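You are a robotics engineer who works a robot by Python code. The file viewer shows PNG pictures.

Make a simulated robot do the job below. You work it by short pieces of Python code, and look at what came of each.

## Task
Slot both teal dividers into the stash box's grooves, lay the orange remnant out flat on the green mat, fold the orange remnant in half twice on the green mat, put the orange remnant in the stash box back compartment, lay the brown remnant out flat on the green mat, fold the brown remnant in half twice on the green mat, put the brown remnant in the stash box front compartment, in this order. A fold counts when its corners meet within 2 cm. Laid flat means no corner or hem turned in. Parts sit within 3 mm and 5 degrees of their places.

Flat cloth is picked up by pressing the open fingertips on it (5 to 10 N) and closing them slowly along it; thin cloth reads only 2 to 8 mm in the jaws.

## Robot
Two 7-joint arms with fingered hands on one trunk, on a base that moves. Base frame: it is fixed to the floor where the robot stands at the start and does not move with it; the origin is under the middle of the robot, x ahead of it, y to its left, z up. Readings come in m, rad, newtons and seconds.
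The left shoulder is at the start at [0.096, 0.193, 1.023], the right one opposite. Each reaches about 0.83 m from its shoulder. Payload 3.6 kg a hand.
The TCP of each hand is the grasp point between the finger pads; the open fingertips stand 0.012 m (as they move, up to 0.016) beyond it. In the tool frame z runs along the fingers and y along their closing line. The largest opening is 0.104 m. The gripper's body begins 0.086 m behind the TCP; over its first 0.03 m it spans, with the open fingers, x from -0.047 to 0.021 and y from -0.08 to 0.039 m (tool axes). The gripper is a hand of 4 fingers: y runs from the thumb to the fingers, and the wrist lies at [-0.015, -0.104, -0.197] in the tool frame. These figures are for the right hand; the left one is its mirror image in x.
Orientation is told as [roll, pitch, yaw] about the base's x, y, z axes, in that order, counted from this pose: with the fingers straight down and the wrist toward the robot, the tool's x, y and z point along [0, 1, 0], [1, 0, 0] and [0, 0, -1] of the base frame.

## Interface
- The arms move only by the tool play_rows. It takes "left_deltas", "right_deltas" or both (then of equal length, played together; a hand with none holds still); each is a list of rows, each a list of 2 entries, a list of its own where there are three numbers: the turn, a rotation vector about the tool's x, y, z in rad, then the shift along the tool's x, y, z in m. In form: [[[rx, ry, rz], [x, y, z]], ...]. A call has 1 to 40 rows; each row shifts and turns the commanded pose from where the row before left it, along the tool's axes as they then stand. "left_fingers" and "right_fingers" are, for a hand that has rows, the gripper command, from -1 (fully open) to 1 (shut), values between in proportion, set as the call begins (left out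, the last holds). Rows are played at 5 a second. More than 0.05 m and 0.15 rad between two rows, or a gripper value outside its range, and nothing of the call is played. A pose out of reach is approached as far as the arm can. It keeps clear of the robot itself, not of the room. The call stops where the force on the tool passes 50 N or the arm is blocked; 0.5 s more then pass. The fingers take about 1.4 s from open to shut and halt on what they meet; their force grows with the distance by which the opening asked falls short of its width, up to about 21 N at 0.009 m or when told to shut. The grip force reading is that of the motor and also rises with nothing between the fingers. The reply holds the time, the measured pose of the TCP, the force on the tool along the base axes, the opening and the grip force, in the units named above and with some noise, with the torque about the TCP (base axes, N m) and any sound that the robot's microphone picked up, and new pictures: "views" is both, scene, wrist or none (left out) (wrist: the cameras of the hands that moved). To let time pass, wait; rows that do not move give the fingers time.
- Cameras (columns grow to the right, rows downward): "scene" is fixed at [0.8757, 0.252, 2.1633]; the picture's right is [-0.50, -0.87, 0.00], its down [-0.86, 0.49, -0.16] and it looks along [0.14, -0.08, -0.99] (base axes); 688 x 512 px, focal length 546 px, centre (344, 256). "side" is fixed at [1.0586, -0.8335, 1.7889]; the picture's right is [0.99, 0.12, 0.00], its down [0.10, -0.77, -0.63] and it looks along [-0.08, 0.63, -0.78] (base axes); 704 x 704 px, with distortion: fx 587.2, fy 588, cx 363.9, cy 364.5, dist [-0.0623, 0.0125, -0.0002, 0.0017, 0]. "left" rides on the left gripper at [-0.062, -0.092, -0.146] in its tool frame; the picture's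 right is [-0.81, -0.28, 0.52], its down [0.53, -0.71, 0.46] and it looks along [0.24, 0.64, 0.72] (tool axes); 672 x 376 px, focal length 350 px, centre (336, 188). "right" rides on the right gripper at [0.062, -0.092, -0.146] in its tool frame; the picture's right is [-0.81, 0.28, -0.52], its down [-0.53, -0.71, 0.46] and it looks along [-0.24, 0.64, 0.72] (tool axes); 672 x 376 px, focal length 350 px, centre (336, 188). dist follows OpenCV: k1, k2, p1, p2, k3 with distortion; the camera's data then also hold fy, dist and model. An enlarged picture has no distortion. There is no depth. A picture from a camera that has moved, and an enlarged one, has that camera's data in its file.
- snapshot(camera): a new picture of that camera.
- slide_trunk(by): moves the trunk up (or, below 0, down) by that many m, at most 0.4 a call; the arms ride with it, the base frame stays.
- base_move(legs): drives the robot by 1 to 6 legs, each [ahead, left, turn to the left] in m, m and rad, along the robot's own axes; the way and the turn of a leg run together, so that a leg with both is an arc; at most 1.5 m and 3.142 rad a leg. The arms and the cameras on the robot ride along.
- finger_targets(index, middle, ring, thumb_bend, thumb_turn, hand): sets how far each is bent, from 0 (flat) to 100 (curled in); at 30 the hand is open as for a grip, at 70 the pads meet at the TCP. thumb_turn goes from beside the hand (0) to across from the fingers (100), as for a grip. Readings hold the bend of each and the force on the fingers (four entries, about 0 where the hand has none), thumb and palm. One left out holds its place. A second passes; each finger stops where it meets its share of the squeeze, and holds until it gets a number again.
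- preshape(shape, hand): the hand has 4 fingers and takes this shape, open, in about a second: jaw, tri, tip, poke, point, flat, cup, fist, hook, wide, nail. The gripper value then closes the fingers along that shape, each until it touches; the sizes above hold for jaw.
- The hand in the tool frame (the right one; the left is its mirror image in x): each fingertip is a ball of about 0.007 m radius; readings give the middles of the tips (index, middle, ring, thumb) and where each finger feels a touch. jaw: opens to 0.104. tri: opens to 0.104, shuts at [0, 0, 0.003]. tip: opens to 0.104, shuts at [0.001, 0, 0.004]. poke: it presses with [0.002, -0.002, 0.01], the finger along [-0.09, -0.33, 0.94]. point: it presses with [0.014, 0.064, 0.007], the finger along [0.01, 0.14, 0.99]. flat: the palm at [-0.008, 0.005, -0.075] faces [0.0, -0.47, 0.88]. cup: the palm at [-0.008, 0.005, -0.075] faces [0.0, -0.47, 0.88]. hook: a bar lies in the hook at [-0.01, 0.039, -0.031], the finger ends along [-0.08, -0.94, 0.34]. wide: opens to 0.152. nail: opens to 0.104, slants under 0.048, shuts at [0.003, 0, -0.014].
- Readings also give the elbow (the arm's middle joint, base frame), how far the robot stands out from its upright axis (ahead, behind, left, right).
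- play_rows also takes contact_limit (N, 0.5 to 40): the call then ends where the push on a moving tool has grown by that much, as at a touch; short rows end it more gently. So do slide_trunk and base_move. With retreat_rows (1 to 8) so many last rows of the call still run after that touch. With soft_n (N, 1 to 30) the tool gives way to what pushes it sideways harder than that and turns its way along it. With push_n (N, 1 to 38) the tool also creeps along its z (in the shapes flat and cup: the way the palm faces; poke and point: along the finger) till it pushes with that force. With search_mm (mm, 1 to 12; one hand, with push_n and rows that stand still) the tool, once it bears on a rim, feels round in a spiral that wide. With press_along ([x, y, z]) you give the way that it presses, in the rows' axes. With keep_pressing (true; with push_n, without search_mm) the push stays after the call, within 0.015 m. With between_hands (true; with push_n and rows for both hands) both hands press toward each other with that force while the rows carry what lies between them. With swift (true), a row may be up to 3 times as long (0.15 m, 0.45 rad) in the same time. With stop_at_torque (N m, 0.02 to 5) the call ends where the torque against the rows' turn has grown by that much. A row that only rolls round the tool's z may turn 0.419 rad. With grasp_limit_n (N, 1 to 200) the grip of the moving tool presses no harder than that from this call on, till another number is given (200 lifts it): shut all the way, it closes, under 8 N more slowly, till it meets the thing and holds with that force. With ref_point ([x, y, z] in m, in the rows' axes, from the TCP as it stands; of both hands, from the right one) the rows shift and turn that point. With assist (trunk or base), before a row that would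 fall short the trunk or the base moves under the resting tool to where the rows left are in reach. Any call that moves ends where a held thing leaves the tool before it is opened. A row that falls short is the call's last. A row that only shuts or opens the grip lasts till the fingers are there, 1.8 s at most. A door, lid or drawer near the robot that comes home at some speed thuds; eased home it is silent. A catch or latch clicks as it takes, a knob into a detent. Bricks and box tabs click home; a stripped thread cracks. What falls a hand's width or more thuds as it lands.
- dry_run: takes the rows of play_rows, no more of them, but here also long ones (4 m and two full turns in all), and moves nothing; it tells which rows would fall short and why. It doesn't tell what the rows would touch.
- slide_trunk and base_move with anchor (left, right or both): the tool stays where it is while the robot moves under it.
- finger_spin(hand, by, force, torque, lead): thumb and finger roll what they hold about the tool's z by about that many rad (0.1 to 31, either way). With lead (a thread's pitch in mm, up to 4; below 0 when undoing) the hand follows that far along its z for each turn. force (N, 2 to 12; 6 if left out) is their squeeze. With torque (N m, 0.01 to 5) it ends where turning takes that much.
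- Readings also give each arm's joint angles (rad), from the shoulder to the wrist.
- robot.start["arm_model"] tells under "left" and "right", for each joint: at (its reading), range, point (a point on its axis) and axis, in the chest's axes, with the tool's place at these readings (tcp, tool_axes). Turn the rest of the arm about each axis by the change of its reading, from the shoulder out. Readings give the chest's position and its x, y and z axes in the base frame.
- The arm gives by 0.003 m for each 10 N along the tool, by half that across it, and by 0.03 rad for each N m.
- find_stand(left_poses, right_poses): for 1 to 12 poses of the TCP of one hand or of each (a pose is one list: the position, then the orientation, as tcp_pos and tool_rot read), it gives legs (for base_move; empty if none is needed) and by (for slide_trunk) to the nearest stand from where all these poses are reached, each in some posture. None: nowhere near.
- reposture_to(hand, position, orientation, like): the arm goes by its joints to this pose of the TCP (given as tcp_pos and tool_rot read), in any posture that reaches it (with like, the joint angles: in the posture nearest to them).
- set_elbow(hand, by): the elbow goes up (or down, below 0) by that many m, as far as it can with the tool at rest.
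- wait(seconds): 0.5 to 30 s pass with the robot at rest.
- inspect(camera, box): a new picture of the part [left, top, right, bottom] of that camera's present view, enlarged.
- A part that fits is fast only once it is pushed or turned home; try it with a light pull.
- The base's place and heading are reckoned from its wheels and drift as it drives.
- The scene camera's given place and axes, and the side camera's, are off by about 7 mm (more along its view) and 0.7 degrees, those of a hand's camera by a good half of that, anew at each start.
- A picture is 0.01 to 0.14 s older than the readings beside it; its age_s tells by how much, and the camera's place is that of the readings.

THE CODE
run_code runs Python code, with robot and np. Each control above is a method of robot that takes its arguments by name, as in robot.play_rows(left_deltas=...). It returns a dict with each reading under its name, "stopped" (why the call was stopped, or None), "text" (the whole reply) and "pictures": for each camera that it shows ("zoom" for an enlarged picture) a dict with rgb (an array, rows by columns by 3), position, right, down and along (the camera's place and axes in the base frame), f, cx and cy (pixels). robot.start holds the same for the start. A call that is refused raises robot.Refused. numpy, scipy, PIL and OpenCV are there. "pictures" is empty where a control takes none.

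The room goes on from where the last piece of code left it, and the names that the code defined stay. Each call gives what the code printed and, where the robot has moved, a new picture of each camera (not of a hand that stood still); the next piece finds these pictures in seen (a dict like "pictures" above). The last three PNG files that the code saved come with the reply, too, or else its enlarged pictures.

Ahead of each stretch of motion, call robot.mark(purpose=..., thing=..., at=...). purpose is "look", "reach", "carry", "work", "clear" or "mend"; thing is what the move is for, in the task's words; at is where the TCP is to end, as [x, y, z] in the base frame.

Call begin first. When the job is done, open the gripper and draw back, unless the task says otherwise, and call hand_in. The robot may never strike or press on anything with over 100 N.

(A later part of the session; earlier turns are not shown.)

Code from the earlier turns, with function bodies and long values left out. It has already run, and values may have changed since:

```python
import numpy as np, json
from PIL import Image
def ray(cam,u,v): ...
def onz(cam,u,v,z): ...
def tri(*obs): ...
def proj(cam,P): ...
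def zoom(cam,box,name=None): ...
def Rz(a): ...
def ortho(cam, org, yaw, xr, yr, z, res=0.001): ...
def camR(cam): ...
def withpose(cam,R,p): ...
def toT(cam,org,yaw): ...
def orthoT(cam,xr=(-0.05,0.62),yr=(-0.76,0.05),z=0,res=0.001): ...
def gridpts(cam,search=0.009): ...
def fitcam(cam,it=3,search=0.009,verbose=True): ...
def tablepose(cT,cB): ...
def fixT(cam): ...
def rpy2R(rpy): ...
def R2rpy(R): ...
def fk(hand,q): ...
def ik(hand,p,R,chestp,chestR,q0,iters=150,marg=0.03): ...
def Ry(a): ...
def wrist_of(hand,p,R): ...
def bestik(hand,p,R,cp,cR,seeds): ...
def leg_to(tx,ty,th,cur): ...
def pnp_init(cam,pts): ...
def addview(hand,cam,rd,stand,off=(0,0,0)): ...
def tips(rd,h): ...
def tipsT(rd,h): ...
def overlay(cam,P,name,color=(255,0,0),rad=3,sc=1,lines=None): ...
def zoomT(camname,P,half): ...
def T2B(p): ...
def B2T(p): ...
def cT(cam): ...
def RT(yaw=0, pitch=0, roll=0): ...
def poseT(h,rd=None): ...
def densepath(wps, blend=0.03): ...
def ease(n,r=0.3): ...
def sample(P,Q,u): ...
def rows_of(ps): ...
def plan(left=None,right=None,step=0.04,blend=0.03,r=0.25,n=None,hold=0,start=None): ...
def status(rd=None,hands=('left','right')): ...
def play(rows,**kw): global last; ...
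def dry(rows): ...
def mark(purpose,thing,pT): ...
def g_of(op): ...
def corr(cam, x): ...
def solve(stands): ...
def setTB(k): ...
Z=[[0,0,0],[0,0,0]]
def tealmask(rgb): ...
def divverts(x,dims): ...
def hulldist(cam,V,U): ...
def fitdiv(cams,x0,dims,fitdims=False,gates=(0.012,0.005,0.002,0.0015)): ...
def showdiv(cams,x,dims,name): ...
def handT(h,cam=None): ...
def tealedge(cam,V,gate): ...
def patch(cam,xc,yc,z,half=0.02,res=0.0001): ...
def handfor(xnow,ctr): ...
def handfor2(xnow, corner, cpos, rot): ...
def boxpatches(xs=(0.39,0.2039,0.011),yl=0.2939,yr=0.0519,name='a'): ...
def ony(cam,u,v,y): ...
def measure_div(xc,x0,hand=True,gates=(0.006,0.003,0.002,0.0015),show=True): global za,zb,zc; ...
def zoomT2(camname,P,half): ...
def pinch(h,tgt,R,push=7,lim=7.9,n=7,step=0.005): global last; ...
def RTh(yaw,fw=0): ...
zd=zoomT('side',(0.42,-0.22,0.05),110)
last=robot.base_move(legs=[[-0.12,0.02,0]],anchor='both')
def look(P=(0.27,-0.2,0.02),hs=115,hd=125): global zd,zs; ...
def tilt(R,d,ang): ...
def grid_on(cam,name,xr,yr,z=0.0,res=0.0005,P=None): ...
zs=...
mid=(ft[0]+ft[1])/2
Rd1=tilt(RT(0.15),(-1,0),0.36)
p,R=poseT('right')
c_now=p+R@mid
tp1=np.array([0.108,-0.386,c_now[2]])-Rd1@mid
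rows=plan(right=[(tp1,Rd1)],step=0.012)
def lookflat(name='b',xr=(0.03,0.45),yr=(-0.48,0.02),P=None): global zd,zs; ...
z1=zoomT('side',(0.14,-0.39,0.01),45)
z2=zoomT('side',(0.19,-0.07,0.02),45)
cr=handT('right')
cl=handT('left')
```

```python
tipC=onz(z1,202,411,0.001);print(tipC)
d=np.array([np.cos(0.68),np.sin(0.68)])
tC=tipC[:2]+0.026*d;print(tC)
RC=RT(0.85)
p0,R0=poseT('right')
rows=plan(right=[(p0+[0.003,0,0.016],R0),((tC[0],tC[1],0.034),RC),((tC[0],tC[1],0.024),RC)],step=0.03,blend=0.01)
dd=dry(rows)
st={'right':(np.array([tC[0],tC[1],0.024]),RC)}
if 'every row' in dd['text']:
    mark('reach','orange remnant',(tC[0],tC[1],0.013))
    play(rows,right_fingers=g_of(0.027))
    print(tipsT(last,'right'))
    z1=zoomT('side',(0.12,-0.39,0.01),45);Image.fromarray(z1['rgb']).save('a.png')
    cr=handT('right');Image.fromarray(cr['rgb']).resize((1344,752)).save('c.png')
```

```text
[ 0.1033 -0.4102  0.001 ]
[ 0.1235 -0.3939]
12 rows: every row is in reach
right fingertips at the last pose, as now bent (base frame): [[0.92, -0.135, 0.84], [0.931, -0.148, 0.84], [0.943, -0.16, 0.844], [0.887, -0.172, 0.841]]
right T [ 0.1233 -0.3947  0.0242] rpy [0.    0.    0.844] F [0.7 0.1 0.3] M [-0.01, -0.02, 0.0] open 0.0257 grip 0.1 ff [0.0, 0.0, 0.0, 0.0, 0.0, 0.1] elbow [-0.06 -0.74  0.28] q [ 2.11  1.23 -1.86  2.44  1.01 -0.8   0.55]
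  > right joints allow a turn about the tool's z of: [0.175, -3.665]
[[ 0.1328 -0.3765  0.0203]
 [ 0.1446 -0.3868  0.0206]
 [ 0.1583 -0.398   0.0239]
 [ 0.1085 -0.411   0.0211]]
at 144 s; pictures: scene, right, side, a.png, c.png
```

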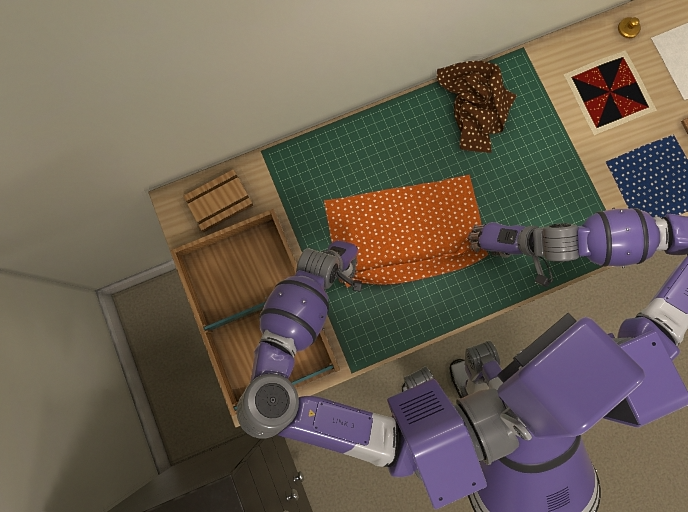

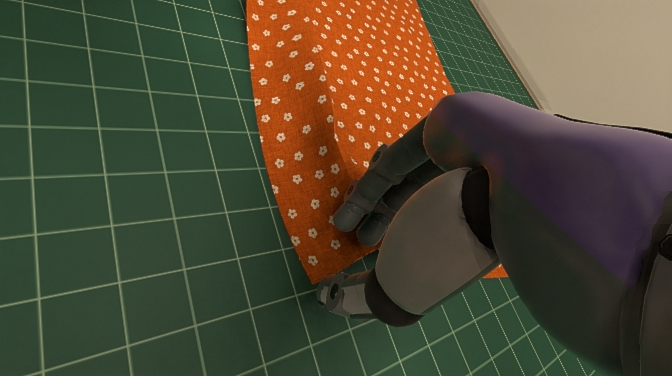

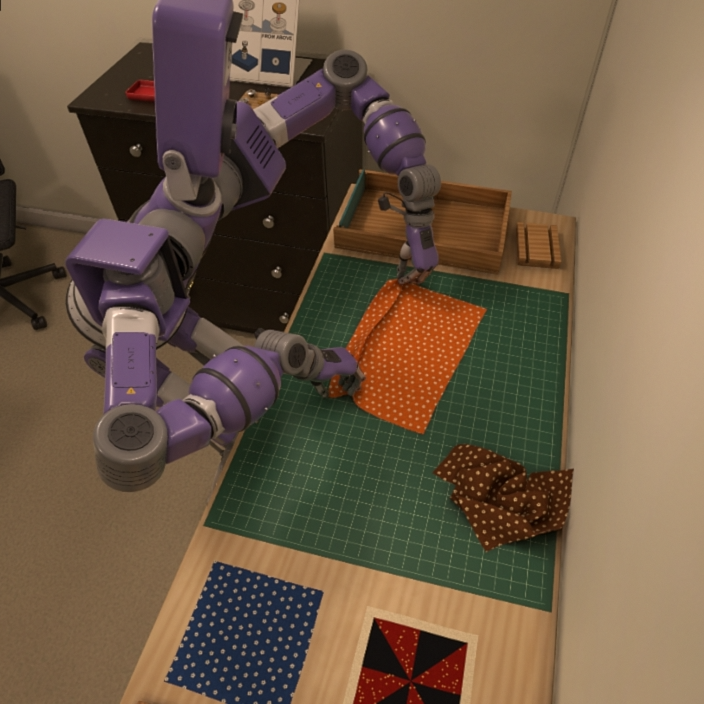

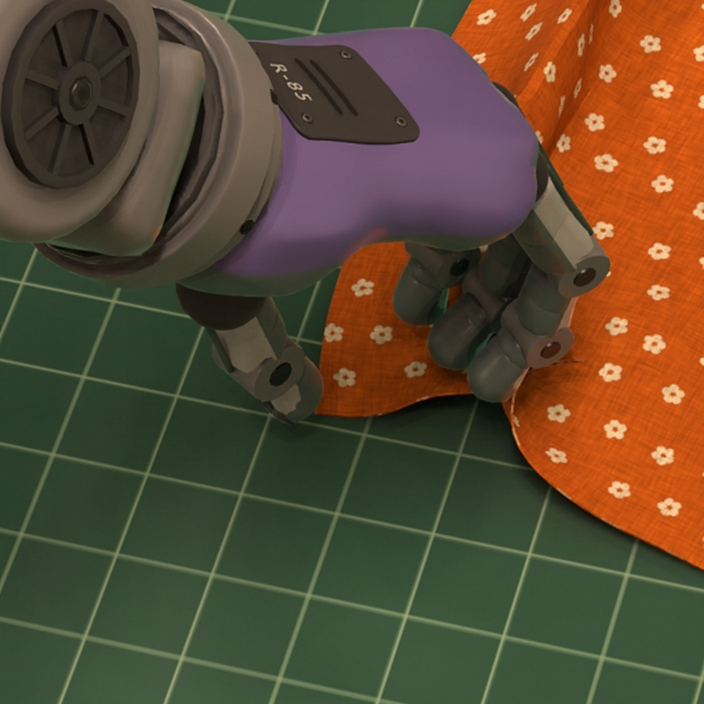

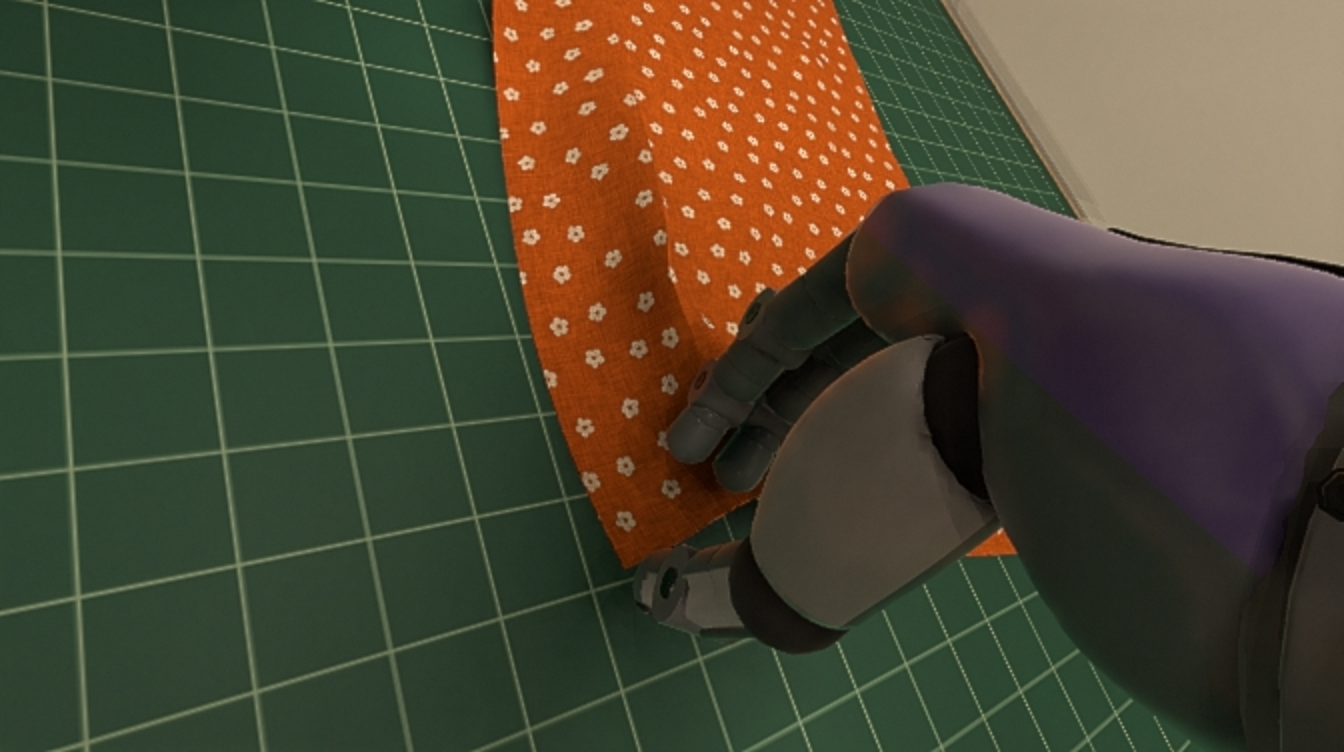

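```python
for nm,uv in dict(tip=(623,568),hem=(551,400),edge=(753,497)).items(): print(nm,onz(cr,uv[0]/2,uv[1]/2,0.002))
print(onz(z1,314,413,0.002),onz(z1,400,407,0.004),onz(z1,341,265,0.002))
print(tri((cr,623/2,568/2),(z1,314,413)))
```

```text
tip [ 0.1107 -0.4025  0.002 ]
hem [ 0.1045 -0.3514  0.002 ]
edge [ 0.1646 -0.3923  0.002 ]
[ 0.1128 -0.4042  0.002 ] [ 0.1344 -0.3983  0.004 ] [ 0.1062 -0.3563  0.002 ]
(array([ 0.1122, -0.4023, -0.0006]), [0.0001, 0.0001])
at 144 s; pictures: none, as the robot has not moved
```

```python
tC=np.array([0.1295,-0.383])
mark('reach','orange remnant',(tC[0],tC[1],0.013))
play(plan(right=[((tC[0]-0.001,tC[1]-0.002,0.022),RC),((tC[0],tC[1],0.018),RC),((tC[0],tC[1],0.004),RC)],step=0.005,r=0,blend=0.004),contact_limit=4)
print(tipsT(last,'right'))
play({'right_deltas':[Z]*6},right_fingers=1,push_n=7,grasp_limit_n=7.9)
print(tipsT(last,'right'))
z1=zoomT('side',(0.12,-0.39,0.01),45);Image.fromarray(z1['rgb']).save('a.png')
cr=handT('right');Image.fromarray(cr['rgb']).resize((1344,752)).save('c.png')
```

```text
STOPPED: stopped in row 7 (right hand): the force on the tool changed by as much as was asked; the commanded pose now lies on the row's line, as far along as the tool got
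right T [ 0.1298 -0.3821  0.0128] rpy [0.    0.001 0.85 ] F [-0.4 -0.9  0.7] M [0.02, -0.03, -0.06] open 0.027 grip 0.1 ff [0.0, 0.1, 0.1, 0.0, 0.0, 0.0] elbow [-0.04 -0.73  0.28] q [ 2.07  1.17 -1.85  2.4   0.96 -0.79  0.59]
  > right joints allow a turn about the tool's z of: [0.349, -3.665]
  > stopped in row 7 (right hand): the force on the tool changed by as much as was asked; the commanded pose now lies on the row's line, as far along as the tool got
[[ 0.1387 -0.3623  0.0086]
 [ 0.151  -0.374   0.0093]
 [ 0.1648 -0.3851  0.0125]
 [ 0.1151 -0.3985  0.0099]]
right T [ 0.1294 -0.3817  0.0125] rpy [0.002 0.    0.854] F [-1.1 -1.4  6.9] M [-0.04, 0.05, 0.0] open 0.0 grip 7.8 ff [0.0, 0.0, 0.0, 0.0, 0.1, 0.1] elbow [-0.04 -0.73  0.28] q [ 2.06  1.17 -1.85  2.4   0.95 -0.8   0.59]
  > right joints allow a turn about the tool's z of: [0.349, -3.665]
[[ 0.1243 -0.3769  0.0092]
 [ 0.1375 -0.3903  0.0085]
 [ 0.1504 -0.3999  0.0124]
 [ 0.1278 -0.385   0.0089]]
at 148 s; pictures: scene, right, side, a.png, c.png
```

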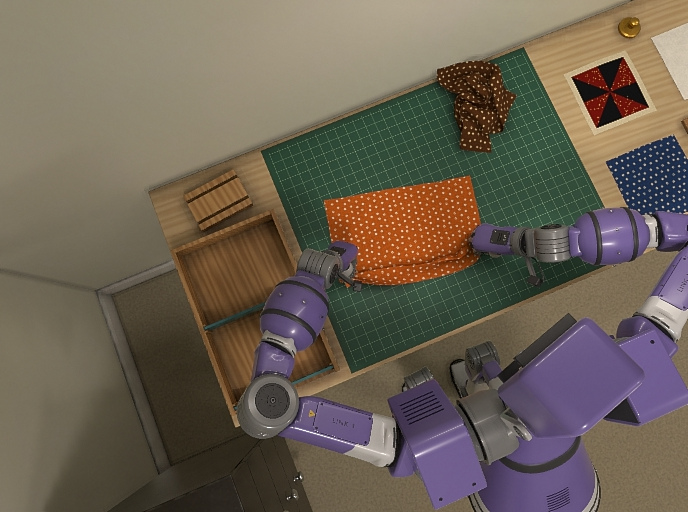

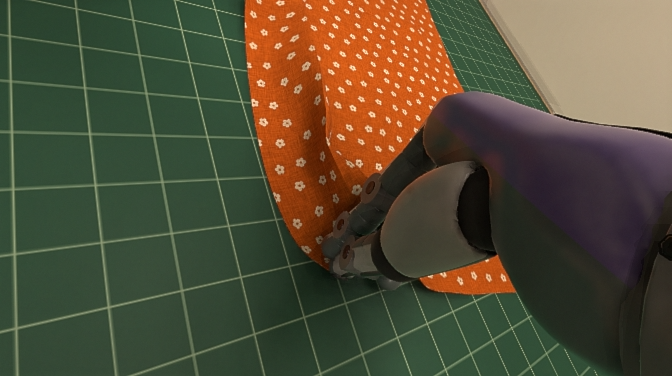

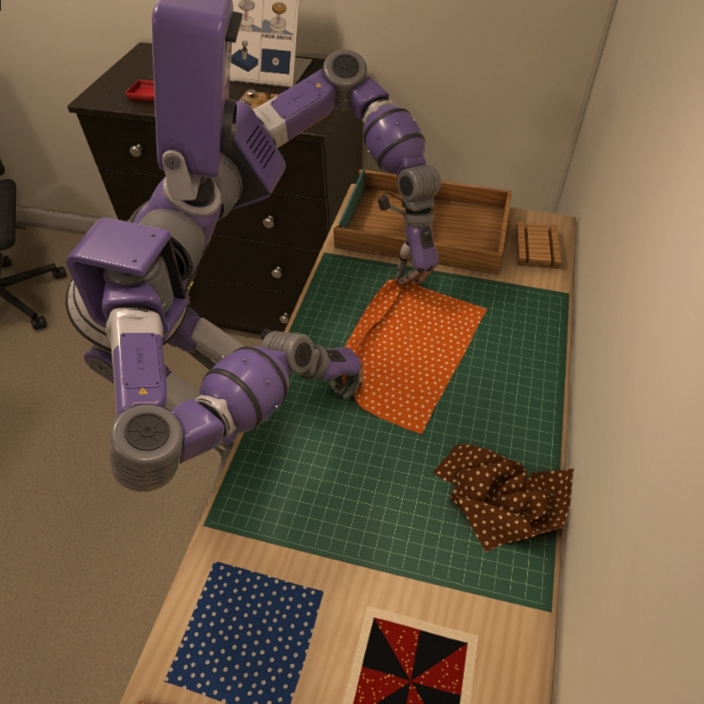

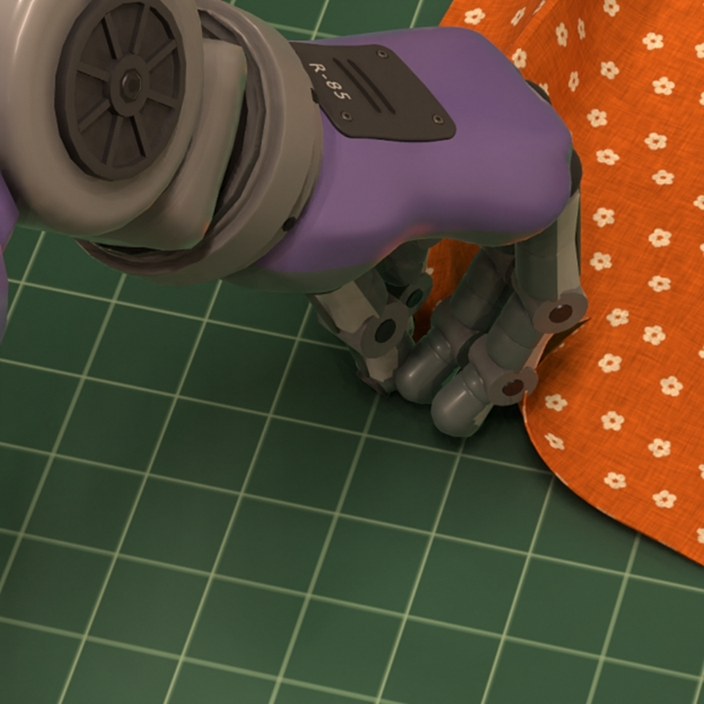

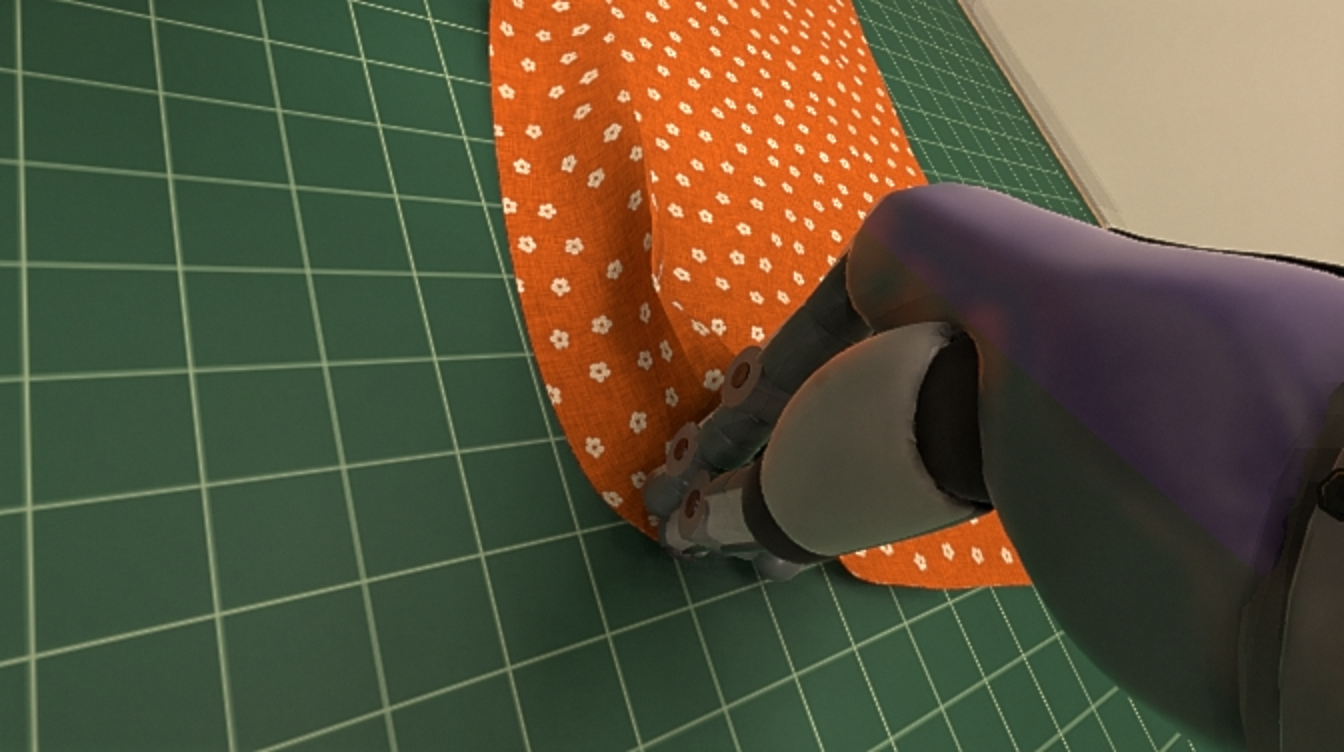

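```python
pl,Rl=poseT('left');pr,Rr=poseT('right')
mark('work','orange remnant',(0.165,-0.385,0.07))
rows=plan(left=[((0.2,-0.062,0.07),RTh(-0.7,-0.1))],right=[((0.135,-0.384,0.035),RC),((0.165,-0.385,0.07),RTh(0.8,0.05))],step=0.02,blend=0.02)
dd=dry(rows)
if 'every row' in dd['text']:
    play(rows,grasp_limit_n=12)
    z1=zoomT('side',(0.17,-0.3,0.04),90);Image.fromarray(z1['rgb']).save('a.png')
    cr=handT('right');Image.fromarray(cr['rgb']).resize((1344,752)).save('c.png')
```

```text
7 rows: every row is in reach
left fingertips at the last pose, as now bent (base frame): [[1.023, 0.156, 0.885], [1.033, 0.17, 0.886], [1.043, 0.183, 0.888], [1.018, 0.168, 0.888]]
right fingertips at the last pose, as now bent (base frame): [[0.944, -0.147, 0.885], [0.955, -0.161, 0.884], [0.966, -0.174, 0.889], [0.946, -0.156, 0.884]]
left T [ 0.2011 -0.0612  0.0694] rpy [-0.066  0.073 -0.704] F [0.4 0.5 0.2] M [0.02, 0.02, -0.05] open 0.0002 grip 12.0 ff [0.0, 0.0, 0.0, 0.0, 0.0, 0.0] elbow [-0.05  0.2   0.36] q [-0.39  2.02  0.76  2.1   1.63 -0.66  0.2 ]
right T [ 0.1663 -0.3856  0.0667] rpy [-0.031 -0.033  0.803] F [ 0.9 -0.1  0.9] M [0.0, -0.03, 0.01] open 0.0 grip 12.2 ff [0.0, 0.0, 0.0, 0.0, 0.1, 0.1] elbow [-0.03 -0.73  0.3 ] q [ 2.18  1.16 -1.75  2.36  1.13 -0.87  0.55]
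  > left joints allow a turn about the tool's z of: [2.443, -2.443]
  > right joints allow a turn about the tool's z of: [2.094, -3.665]
at 152 s; pictures: scene, right, left, side, a.png, c.png
```

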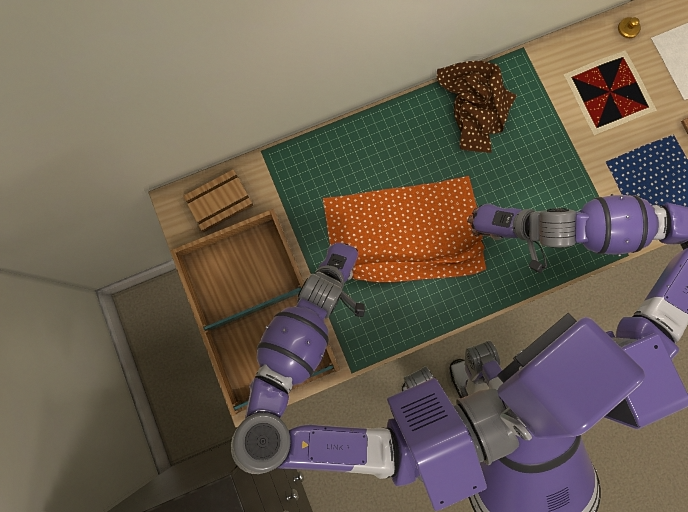

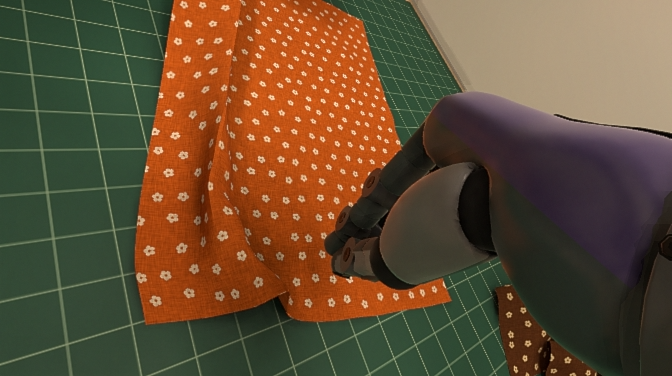

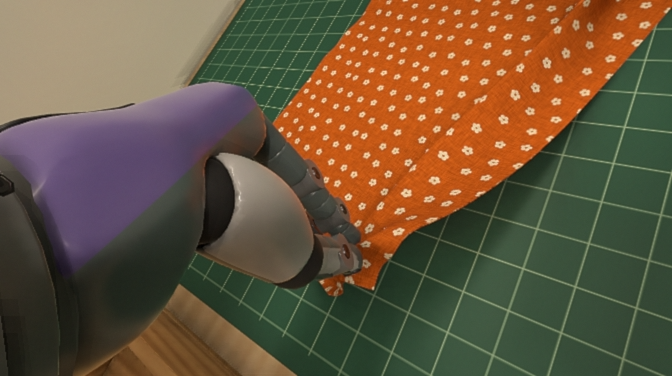

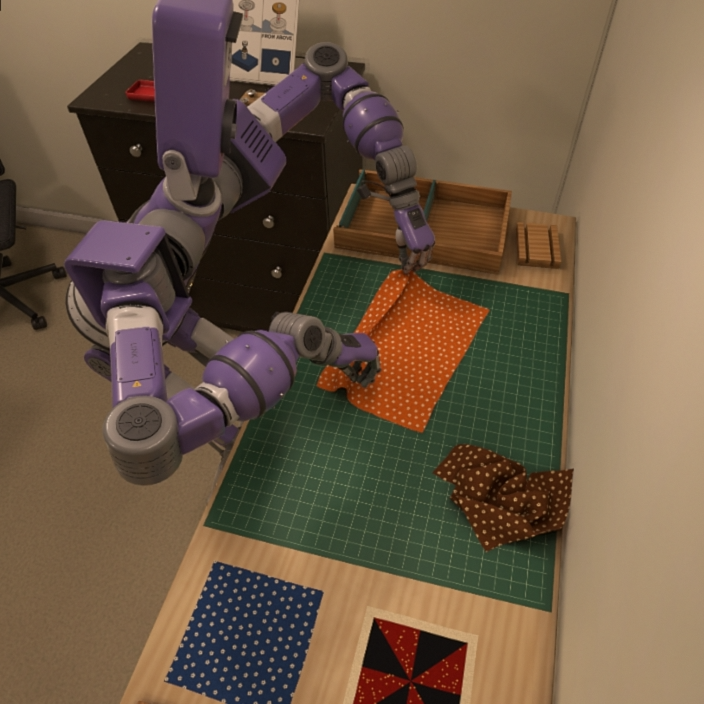

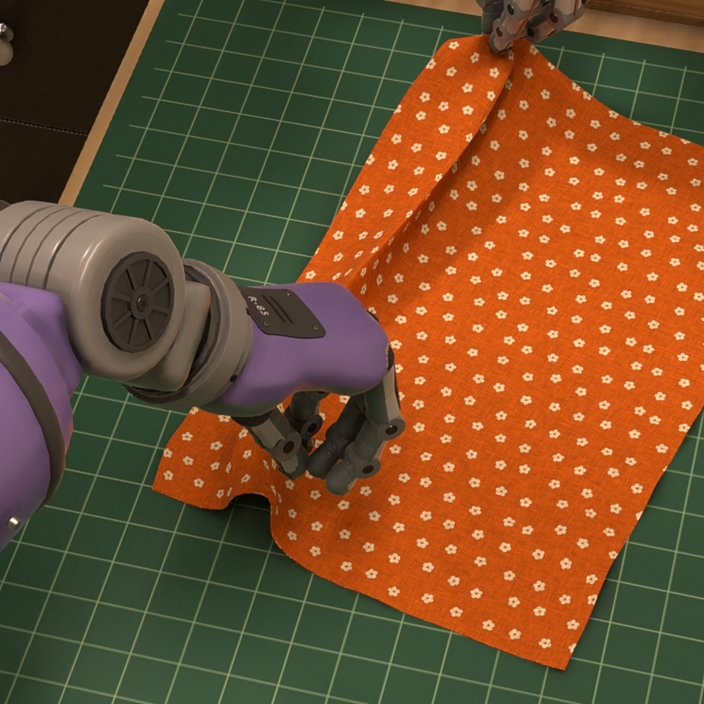

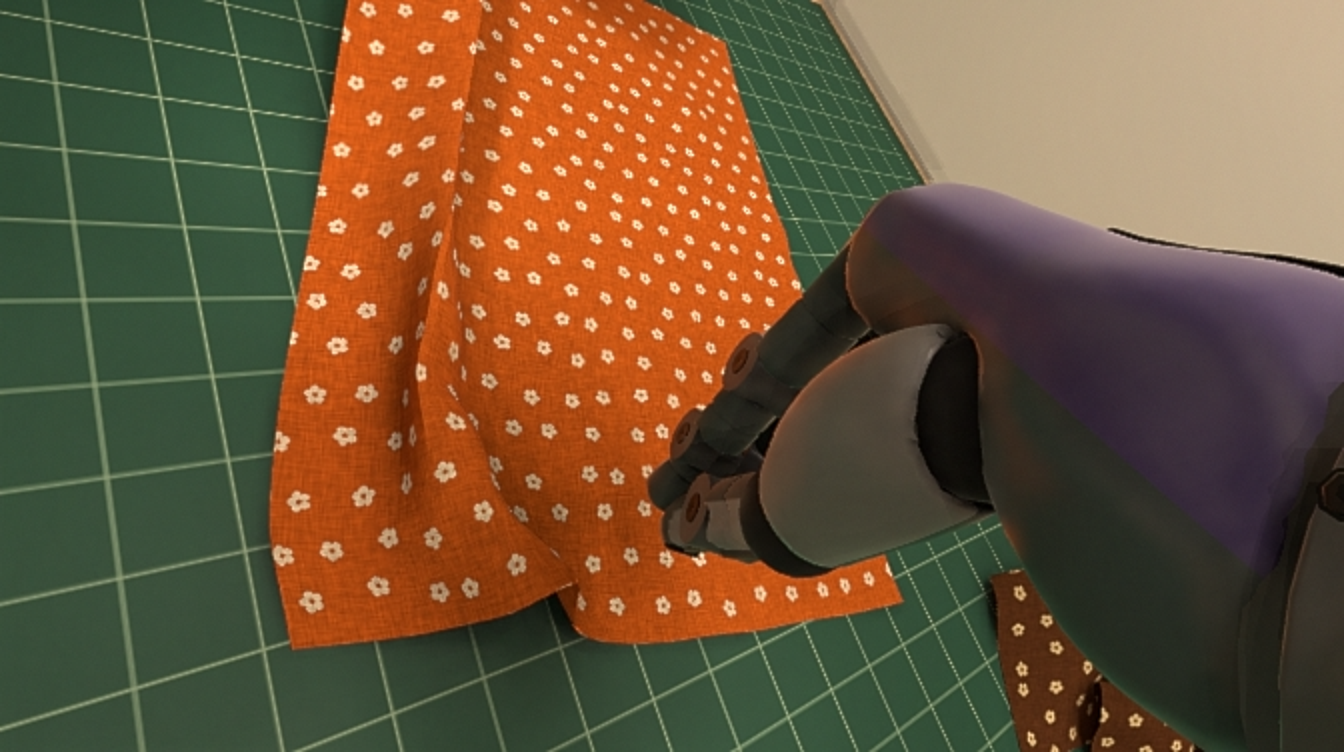

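```python
lookflat('x',(0.03,0.45),(-0.5,0.0))
mark('mend','orange remnant',(0.297,-0.418,0.013))
RL1=tilt(RT(-0.75),(-1,0.2),0.25)
rows=plan(left=[((0.172,-0.058,0.05),RT(-0.72)),((0.152,-0.056,0.028),RL1)],right=[((0.26,-0.41,0.06),RT(0.7)),((0.297,-0.418,0.035),RT(0.65)),((0.297,-0.418,0.021),RT(0.65))],step=0.03,blend=0.02)
dd=dry(rows)
if 'every row' in dd['text']:
    play(rows)
    play(plan(right=[((0.297,-0.418,0.004),RT(0.65))],step=0.005,r=0),contact_limit=3)
    lookflat('b',(0.03,0.45),(-0.5,0.0))
```

```text
7 rows: every row is in reach
left fingertips at the last pose, as now bent (base frame): [[0.974, 0.168, 0.844], [0.984, 0.182, 0.843], [0.996, 0.193, 0.845], [0.97, 0.179, 0.848]]
right fingertips at the last pose, as now bent (base frame): [[1.074, -0.194, 0.839], [1.083, -0.209, 0.839], [1.091, -0.223, 0.843], [1.072, -0.204, 0.84]]
left T [ 0.1518 -0.0572  0.0292] rpy [-0.134  0.212 -0.761] F [1.2 1.  0.2] M [-0.01, 0.02, 0.03] open 0.0002 grip 12.4 ff [0.0, 0.0, 0.0, 0.0, 0.1, 0.1] elbow [-0.05  0.21  0.36] q [-0.43  2.02  0.69  2.14  1.66 -0.7   0.16]
right T [ 0.2942 -0.4183  0.0211] rpy [-0.002  0.005  0.653] F [-0.9  0.1 -0.5] M [-0.04, 0.0, -0.01] open 0.0 grip 11.6 ff [0.0, 0.0, 0.0, 0.0, 0.0, 0.0] elbow [ 0.02 -0.69  0.28] q [ 2.13  0.94 -1.8   1.82  1.31 -0.73  0.34]
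  > left joints allow a turn about the tool's z of: [2.618, -2.443]
  > right joints allow a turn about the tool's z of: [2.967, -2.793]
STOPPED: stopped in row 4 (right hand): the force on the tool changed by as much as was asked; the commanded pose now lies on the row's line, as far along as the tool got
right T [ 0.2981 -0.4167  0.0113] rpy [-0.001 -0.004  0.643] F [-0.3 -0.   1. ] M [-0.01, -0.02, -0.03] open 0.0 grip 11.8 ff [0.1, 0.1, 0.0, 0.0, 0.1, 0.0] elbow [ 0.02 -0.69  0.28] q [ 2.1   0.94 -1.79  1.8   1.28 -0.71  0.35]
  > right joints allow a turn about the tool's z of: [2.793, -2.793]
  > stopped in row 4 (right hand): the force on the tool changed by as much as was asked; the commanded pose now lies on the row's line, as far along as the tool got
at 161 s; pictures: scene, right, left, side, x.png, b.png, a.png
```

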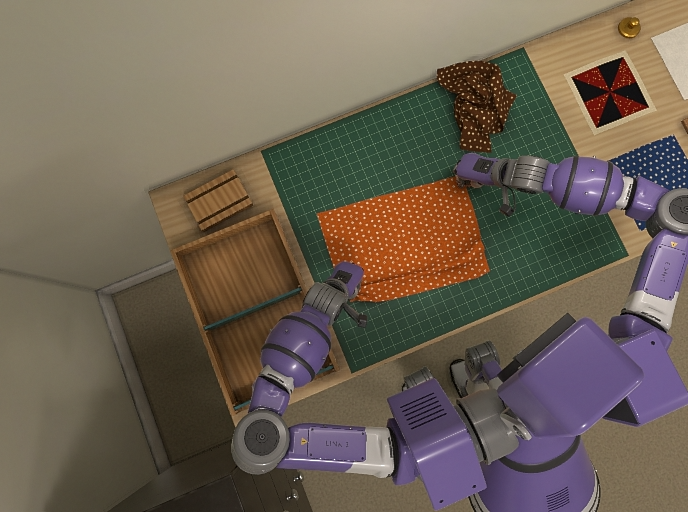

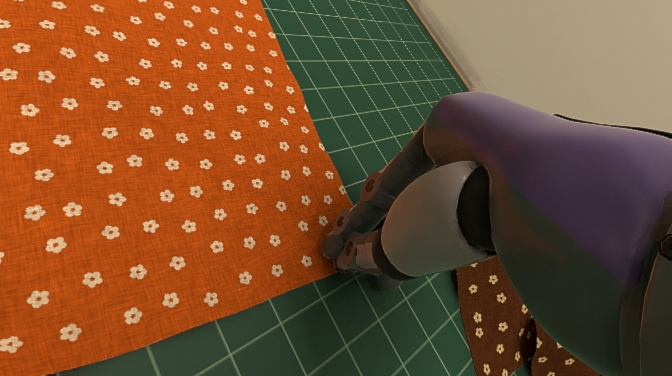

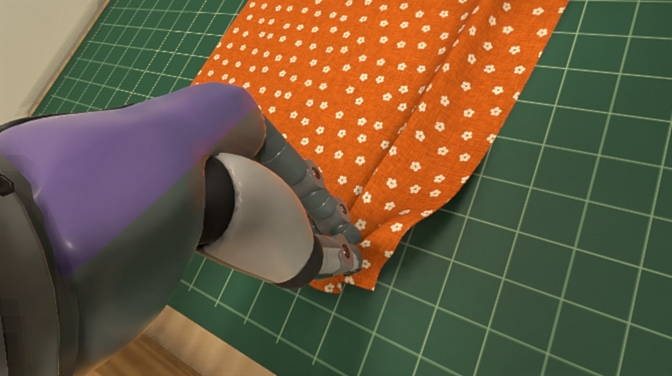

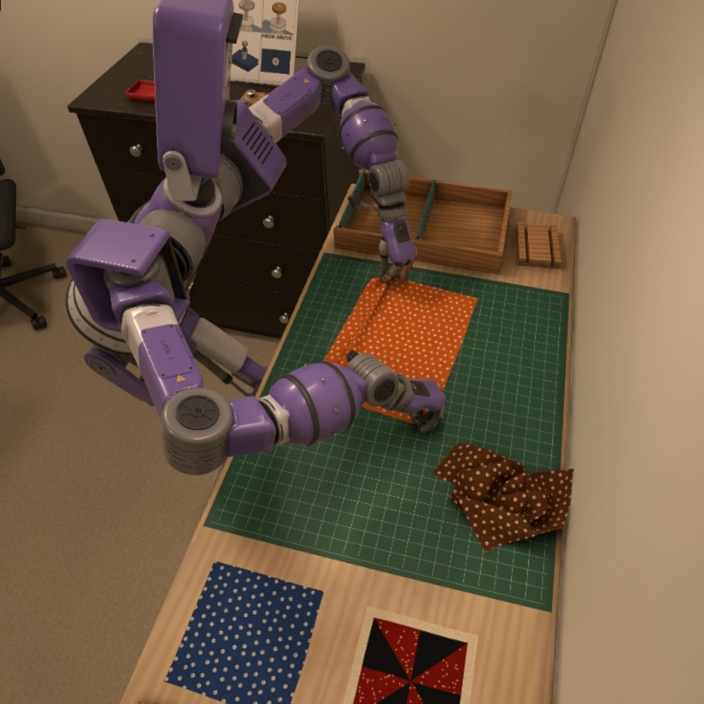

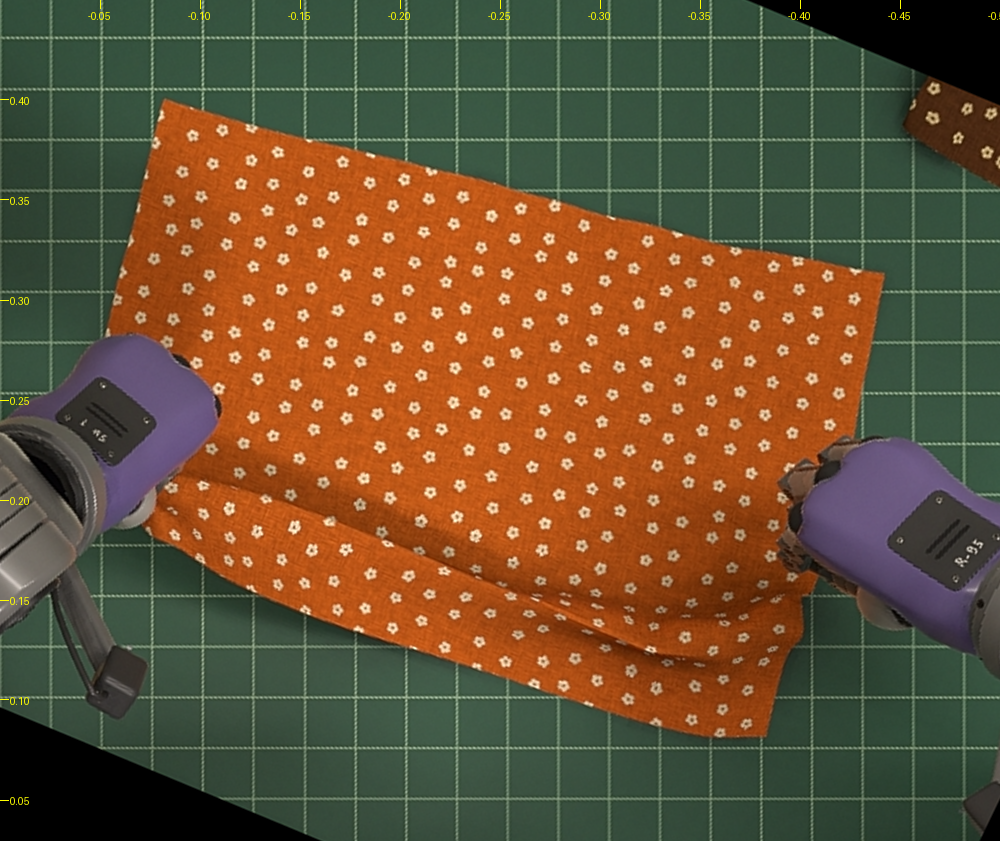

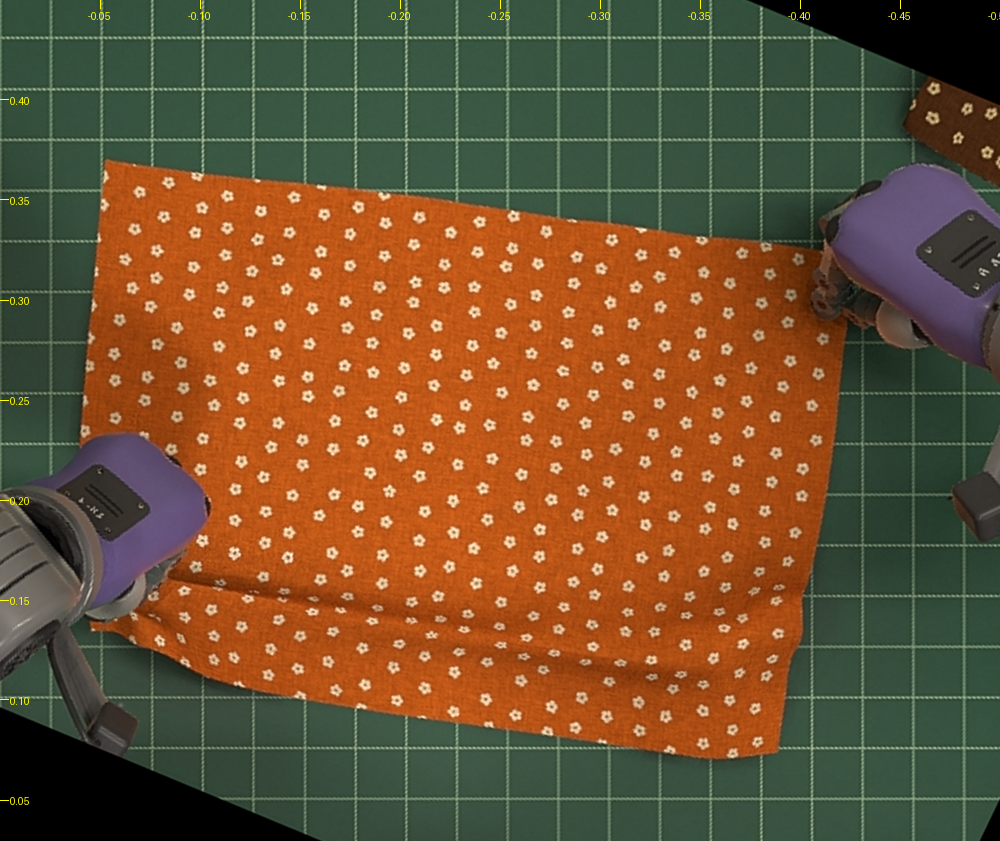

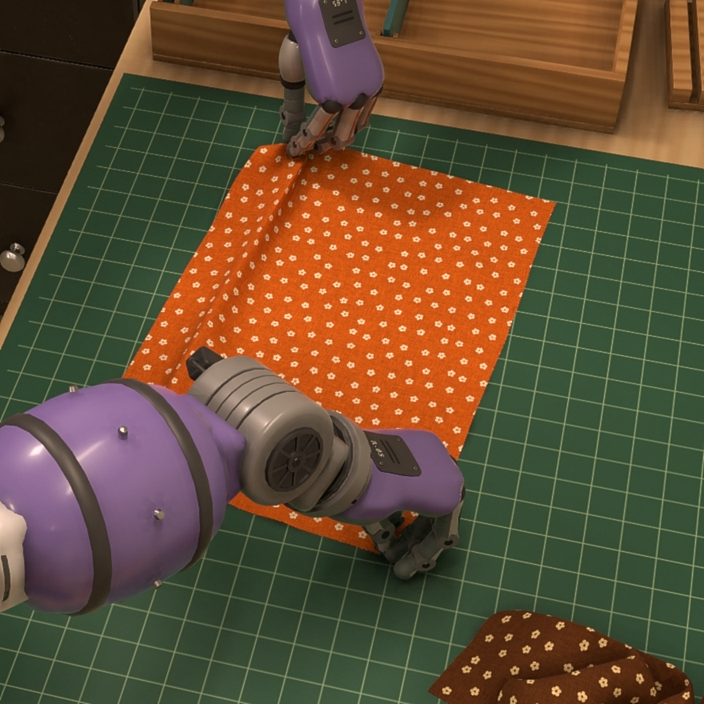

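```python
pr,Rr=poseT('right')
mark('work','orange remnant',(0.356,-0.399,0.011))
rows=plan(right=[((0.328,-0.411,pr[2]),Rr),((0.356,-0.399,pr[2]),RT(0.72))],step=0.008,blend=0.02)
rows['right_deltas']=[Z]+rows['right_deltas']
play(rows,push_n=4)
lookflat('b',(0.03,0.45),(-0.5,0.0))
```

```text
right T [ 0.3549 -0.4001  0.0105] rpy [-0.004  0.     0.72 ] F [-2.   0.   5.1] M [-0.05, 0.03, -0.03] open 0.0 grip 12.3 ff [0.1, 0.0, 0.1, 0.0, 0.0, 0.1] elbow [ 0.06 -0.65  0.27] q [ 2.06  0.76 -1.73  1.49  1.51 -0.72  0.03]
  > right joints allow a turn about the tool's z of: [2.793, -1.222]
at 164 s; pictures: scene, right, side, b.png, a.png
```

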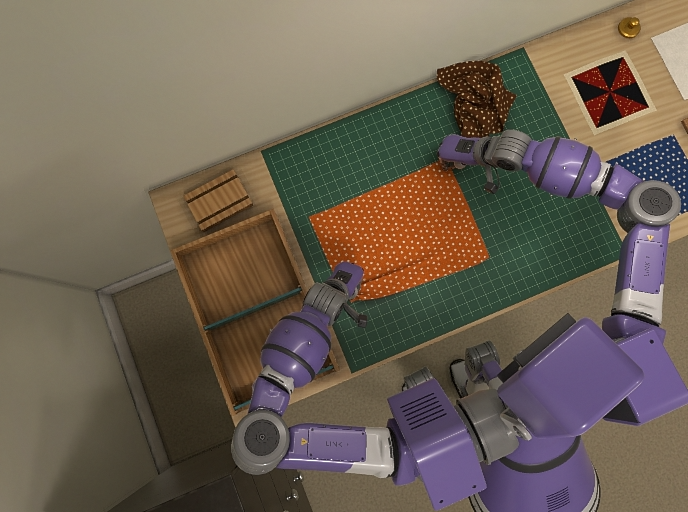

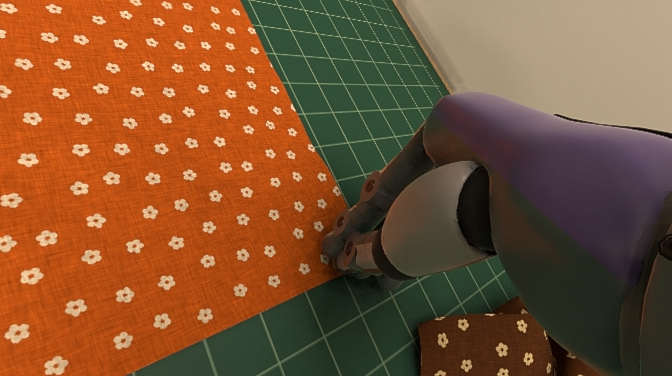

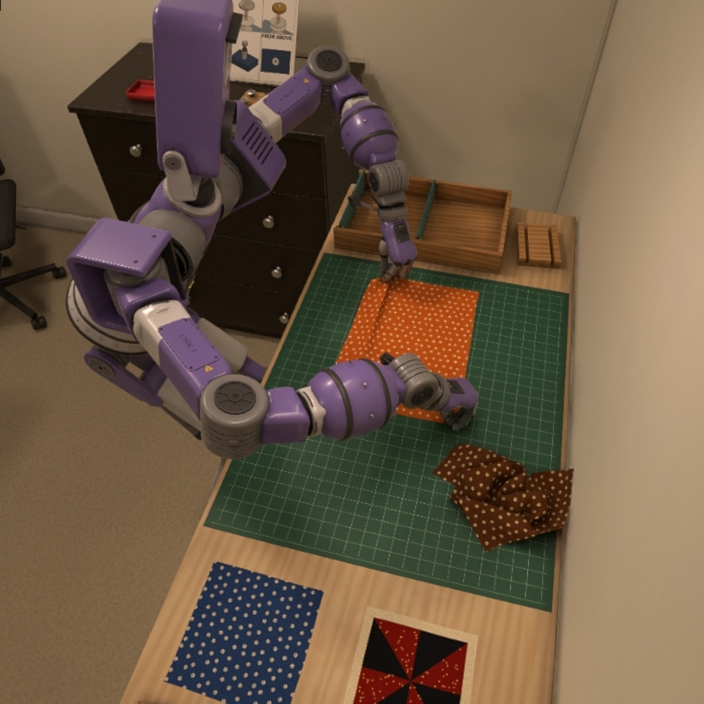

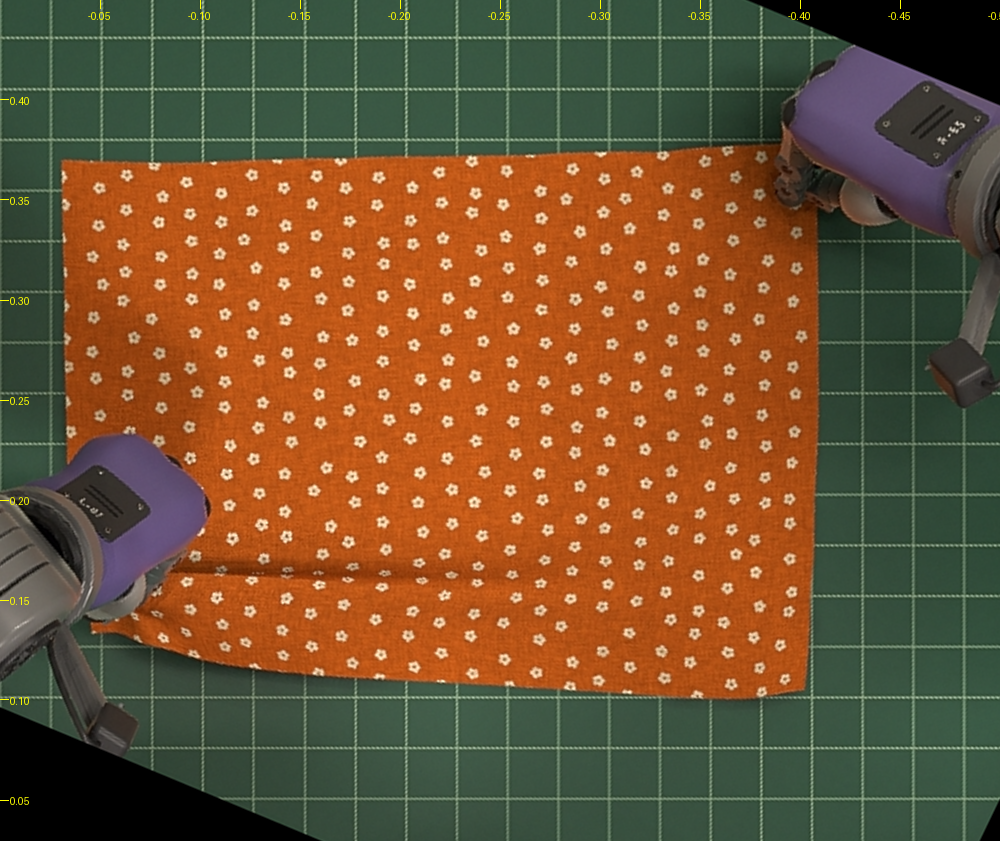

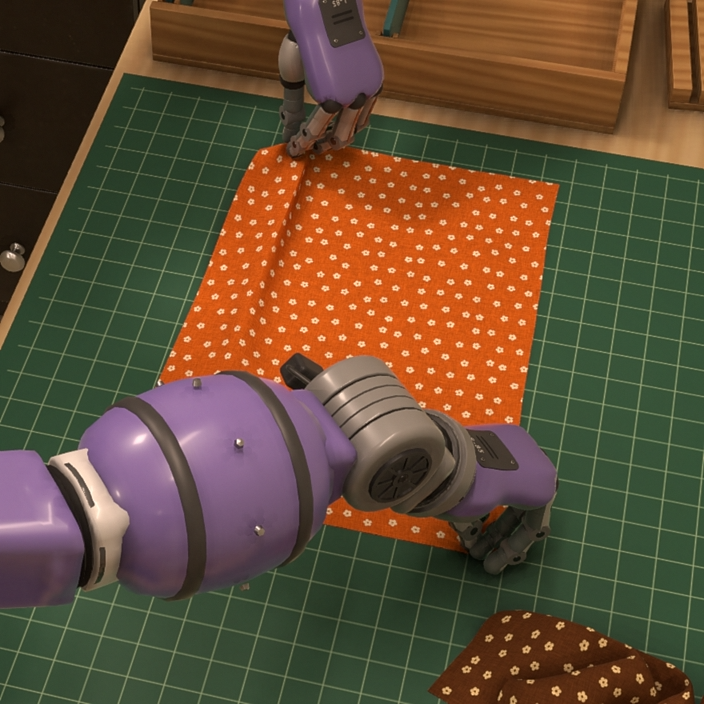

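```python
pl,Rl=poseT('left');pr,Rr=poseT('right')
mark('clear','orange remnant',(0.145,-0.05,0.07))
play(plan(left=[(pl+[0,0,0.004],Rl)],n=3,r=0),left_fingers=g_of(0.04))
rows=plan(left=[((0.147,-0.053,0.055),RT(-0.8)),((0.14,-0.05,0.075),RT(-0.85))],right=[(pr+[0,0,0.04],Rr),((0.16,-0.385,0.075),RT(0.85))],step=0.04,blend=0.02)
dd=dry(rows)
if 'every row' in dd['text']:
    play(rows,right_fingers=g_of(0.036))
    lookflat('b',(0.03,0.45),(-0.5,0.0))
    cl=handT('left');cr=handT('right')
    Image.fromarray(np.vstack([cl['rgb'],cr['rgb']])).resize((1344,1504)).save('c.png')
```

```text
left T [ 0.1509 -0.0565  0.0324] rpy [-0.134  0.212 -0.761] F [-0.5  0.7  0.7] M [0.01, 0.0, 0.03] open 0.0393 grip 0.1 ff [0.0, 0.1, 0.0, 0.0, 0.1, 0.0] elbow [-0.05  0.21  0.36] q [-0.42  2.01  0.69  2.15  1.67 -0.72  0.16]
  > left joints allow a turn about the tool's z of: [2.618, -2.443]
8 rows: every row is in reach
left fingertips at the last pose, as now bent (base frame): [[0.976, 0.158, 0.892], [0.99, 0.167, 0.892], [1.004, 0.177, 0.896], [0.95, 0.207, 0.893]]
right fingertips at the last pose, as now bent (base frame): [[0.94, -0.145, 0.891], [0.95, -0.16, 0.891], [0.962, -0.172, 0.895], [0.944, -0.153, 0.892]]
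left T [ 0.1407 -0.0502  0.0754] rpy [-0.    -0.004 -0.844] F [ 0.4 -1.   0.3] M [-0.01, 0.01, 0.0] open 0.0402 grip 0.1 ff [0.0, 0.0, 0.0, 0.2, 0.1, 0.0] elbow [-0.12  0.24  0.32] q [-0.25  1.73  0.68  2.33  1.54 -0.75  0.04]
right T [ 0.162  -0.3848  0.0748] rpy [0.003 0.    0.854] F [-0.2 -0.2  1. ] M [0.01, -0.01, -0.02] open 0.0355 grip 0.0 ff [0.0, 0.0, 0.1, 0.0, 0.0, 0.1] elbow [-0.03 -0.73  0.3 ] q [ 2.2   1.16 -1.72  2.33  1.29 -0.88  0.42]
  > left joints allow a turn about the tool's z of: [3.316, -0.524]
  > right joints allow a turn about the tool's z of: [2.269, -3.491]
at 167 s; pictures: scene, right, left, side, b.png, a.png, c.png
```

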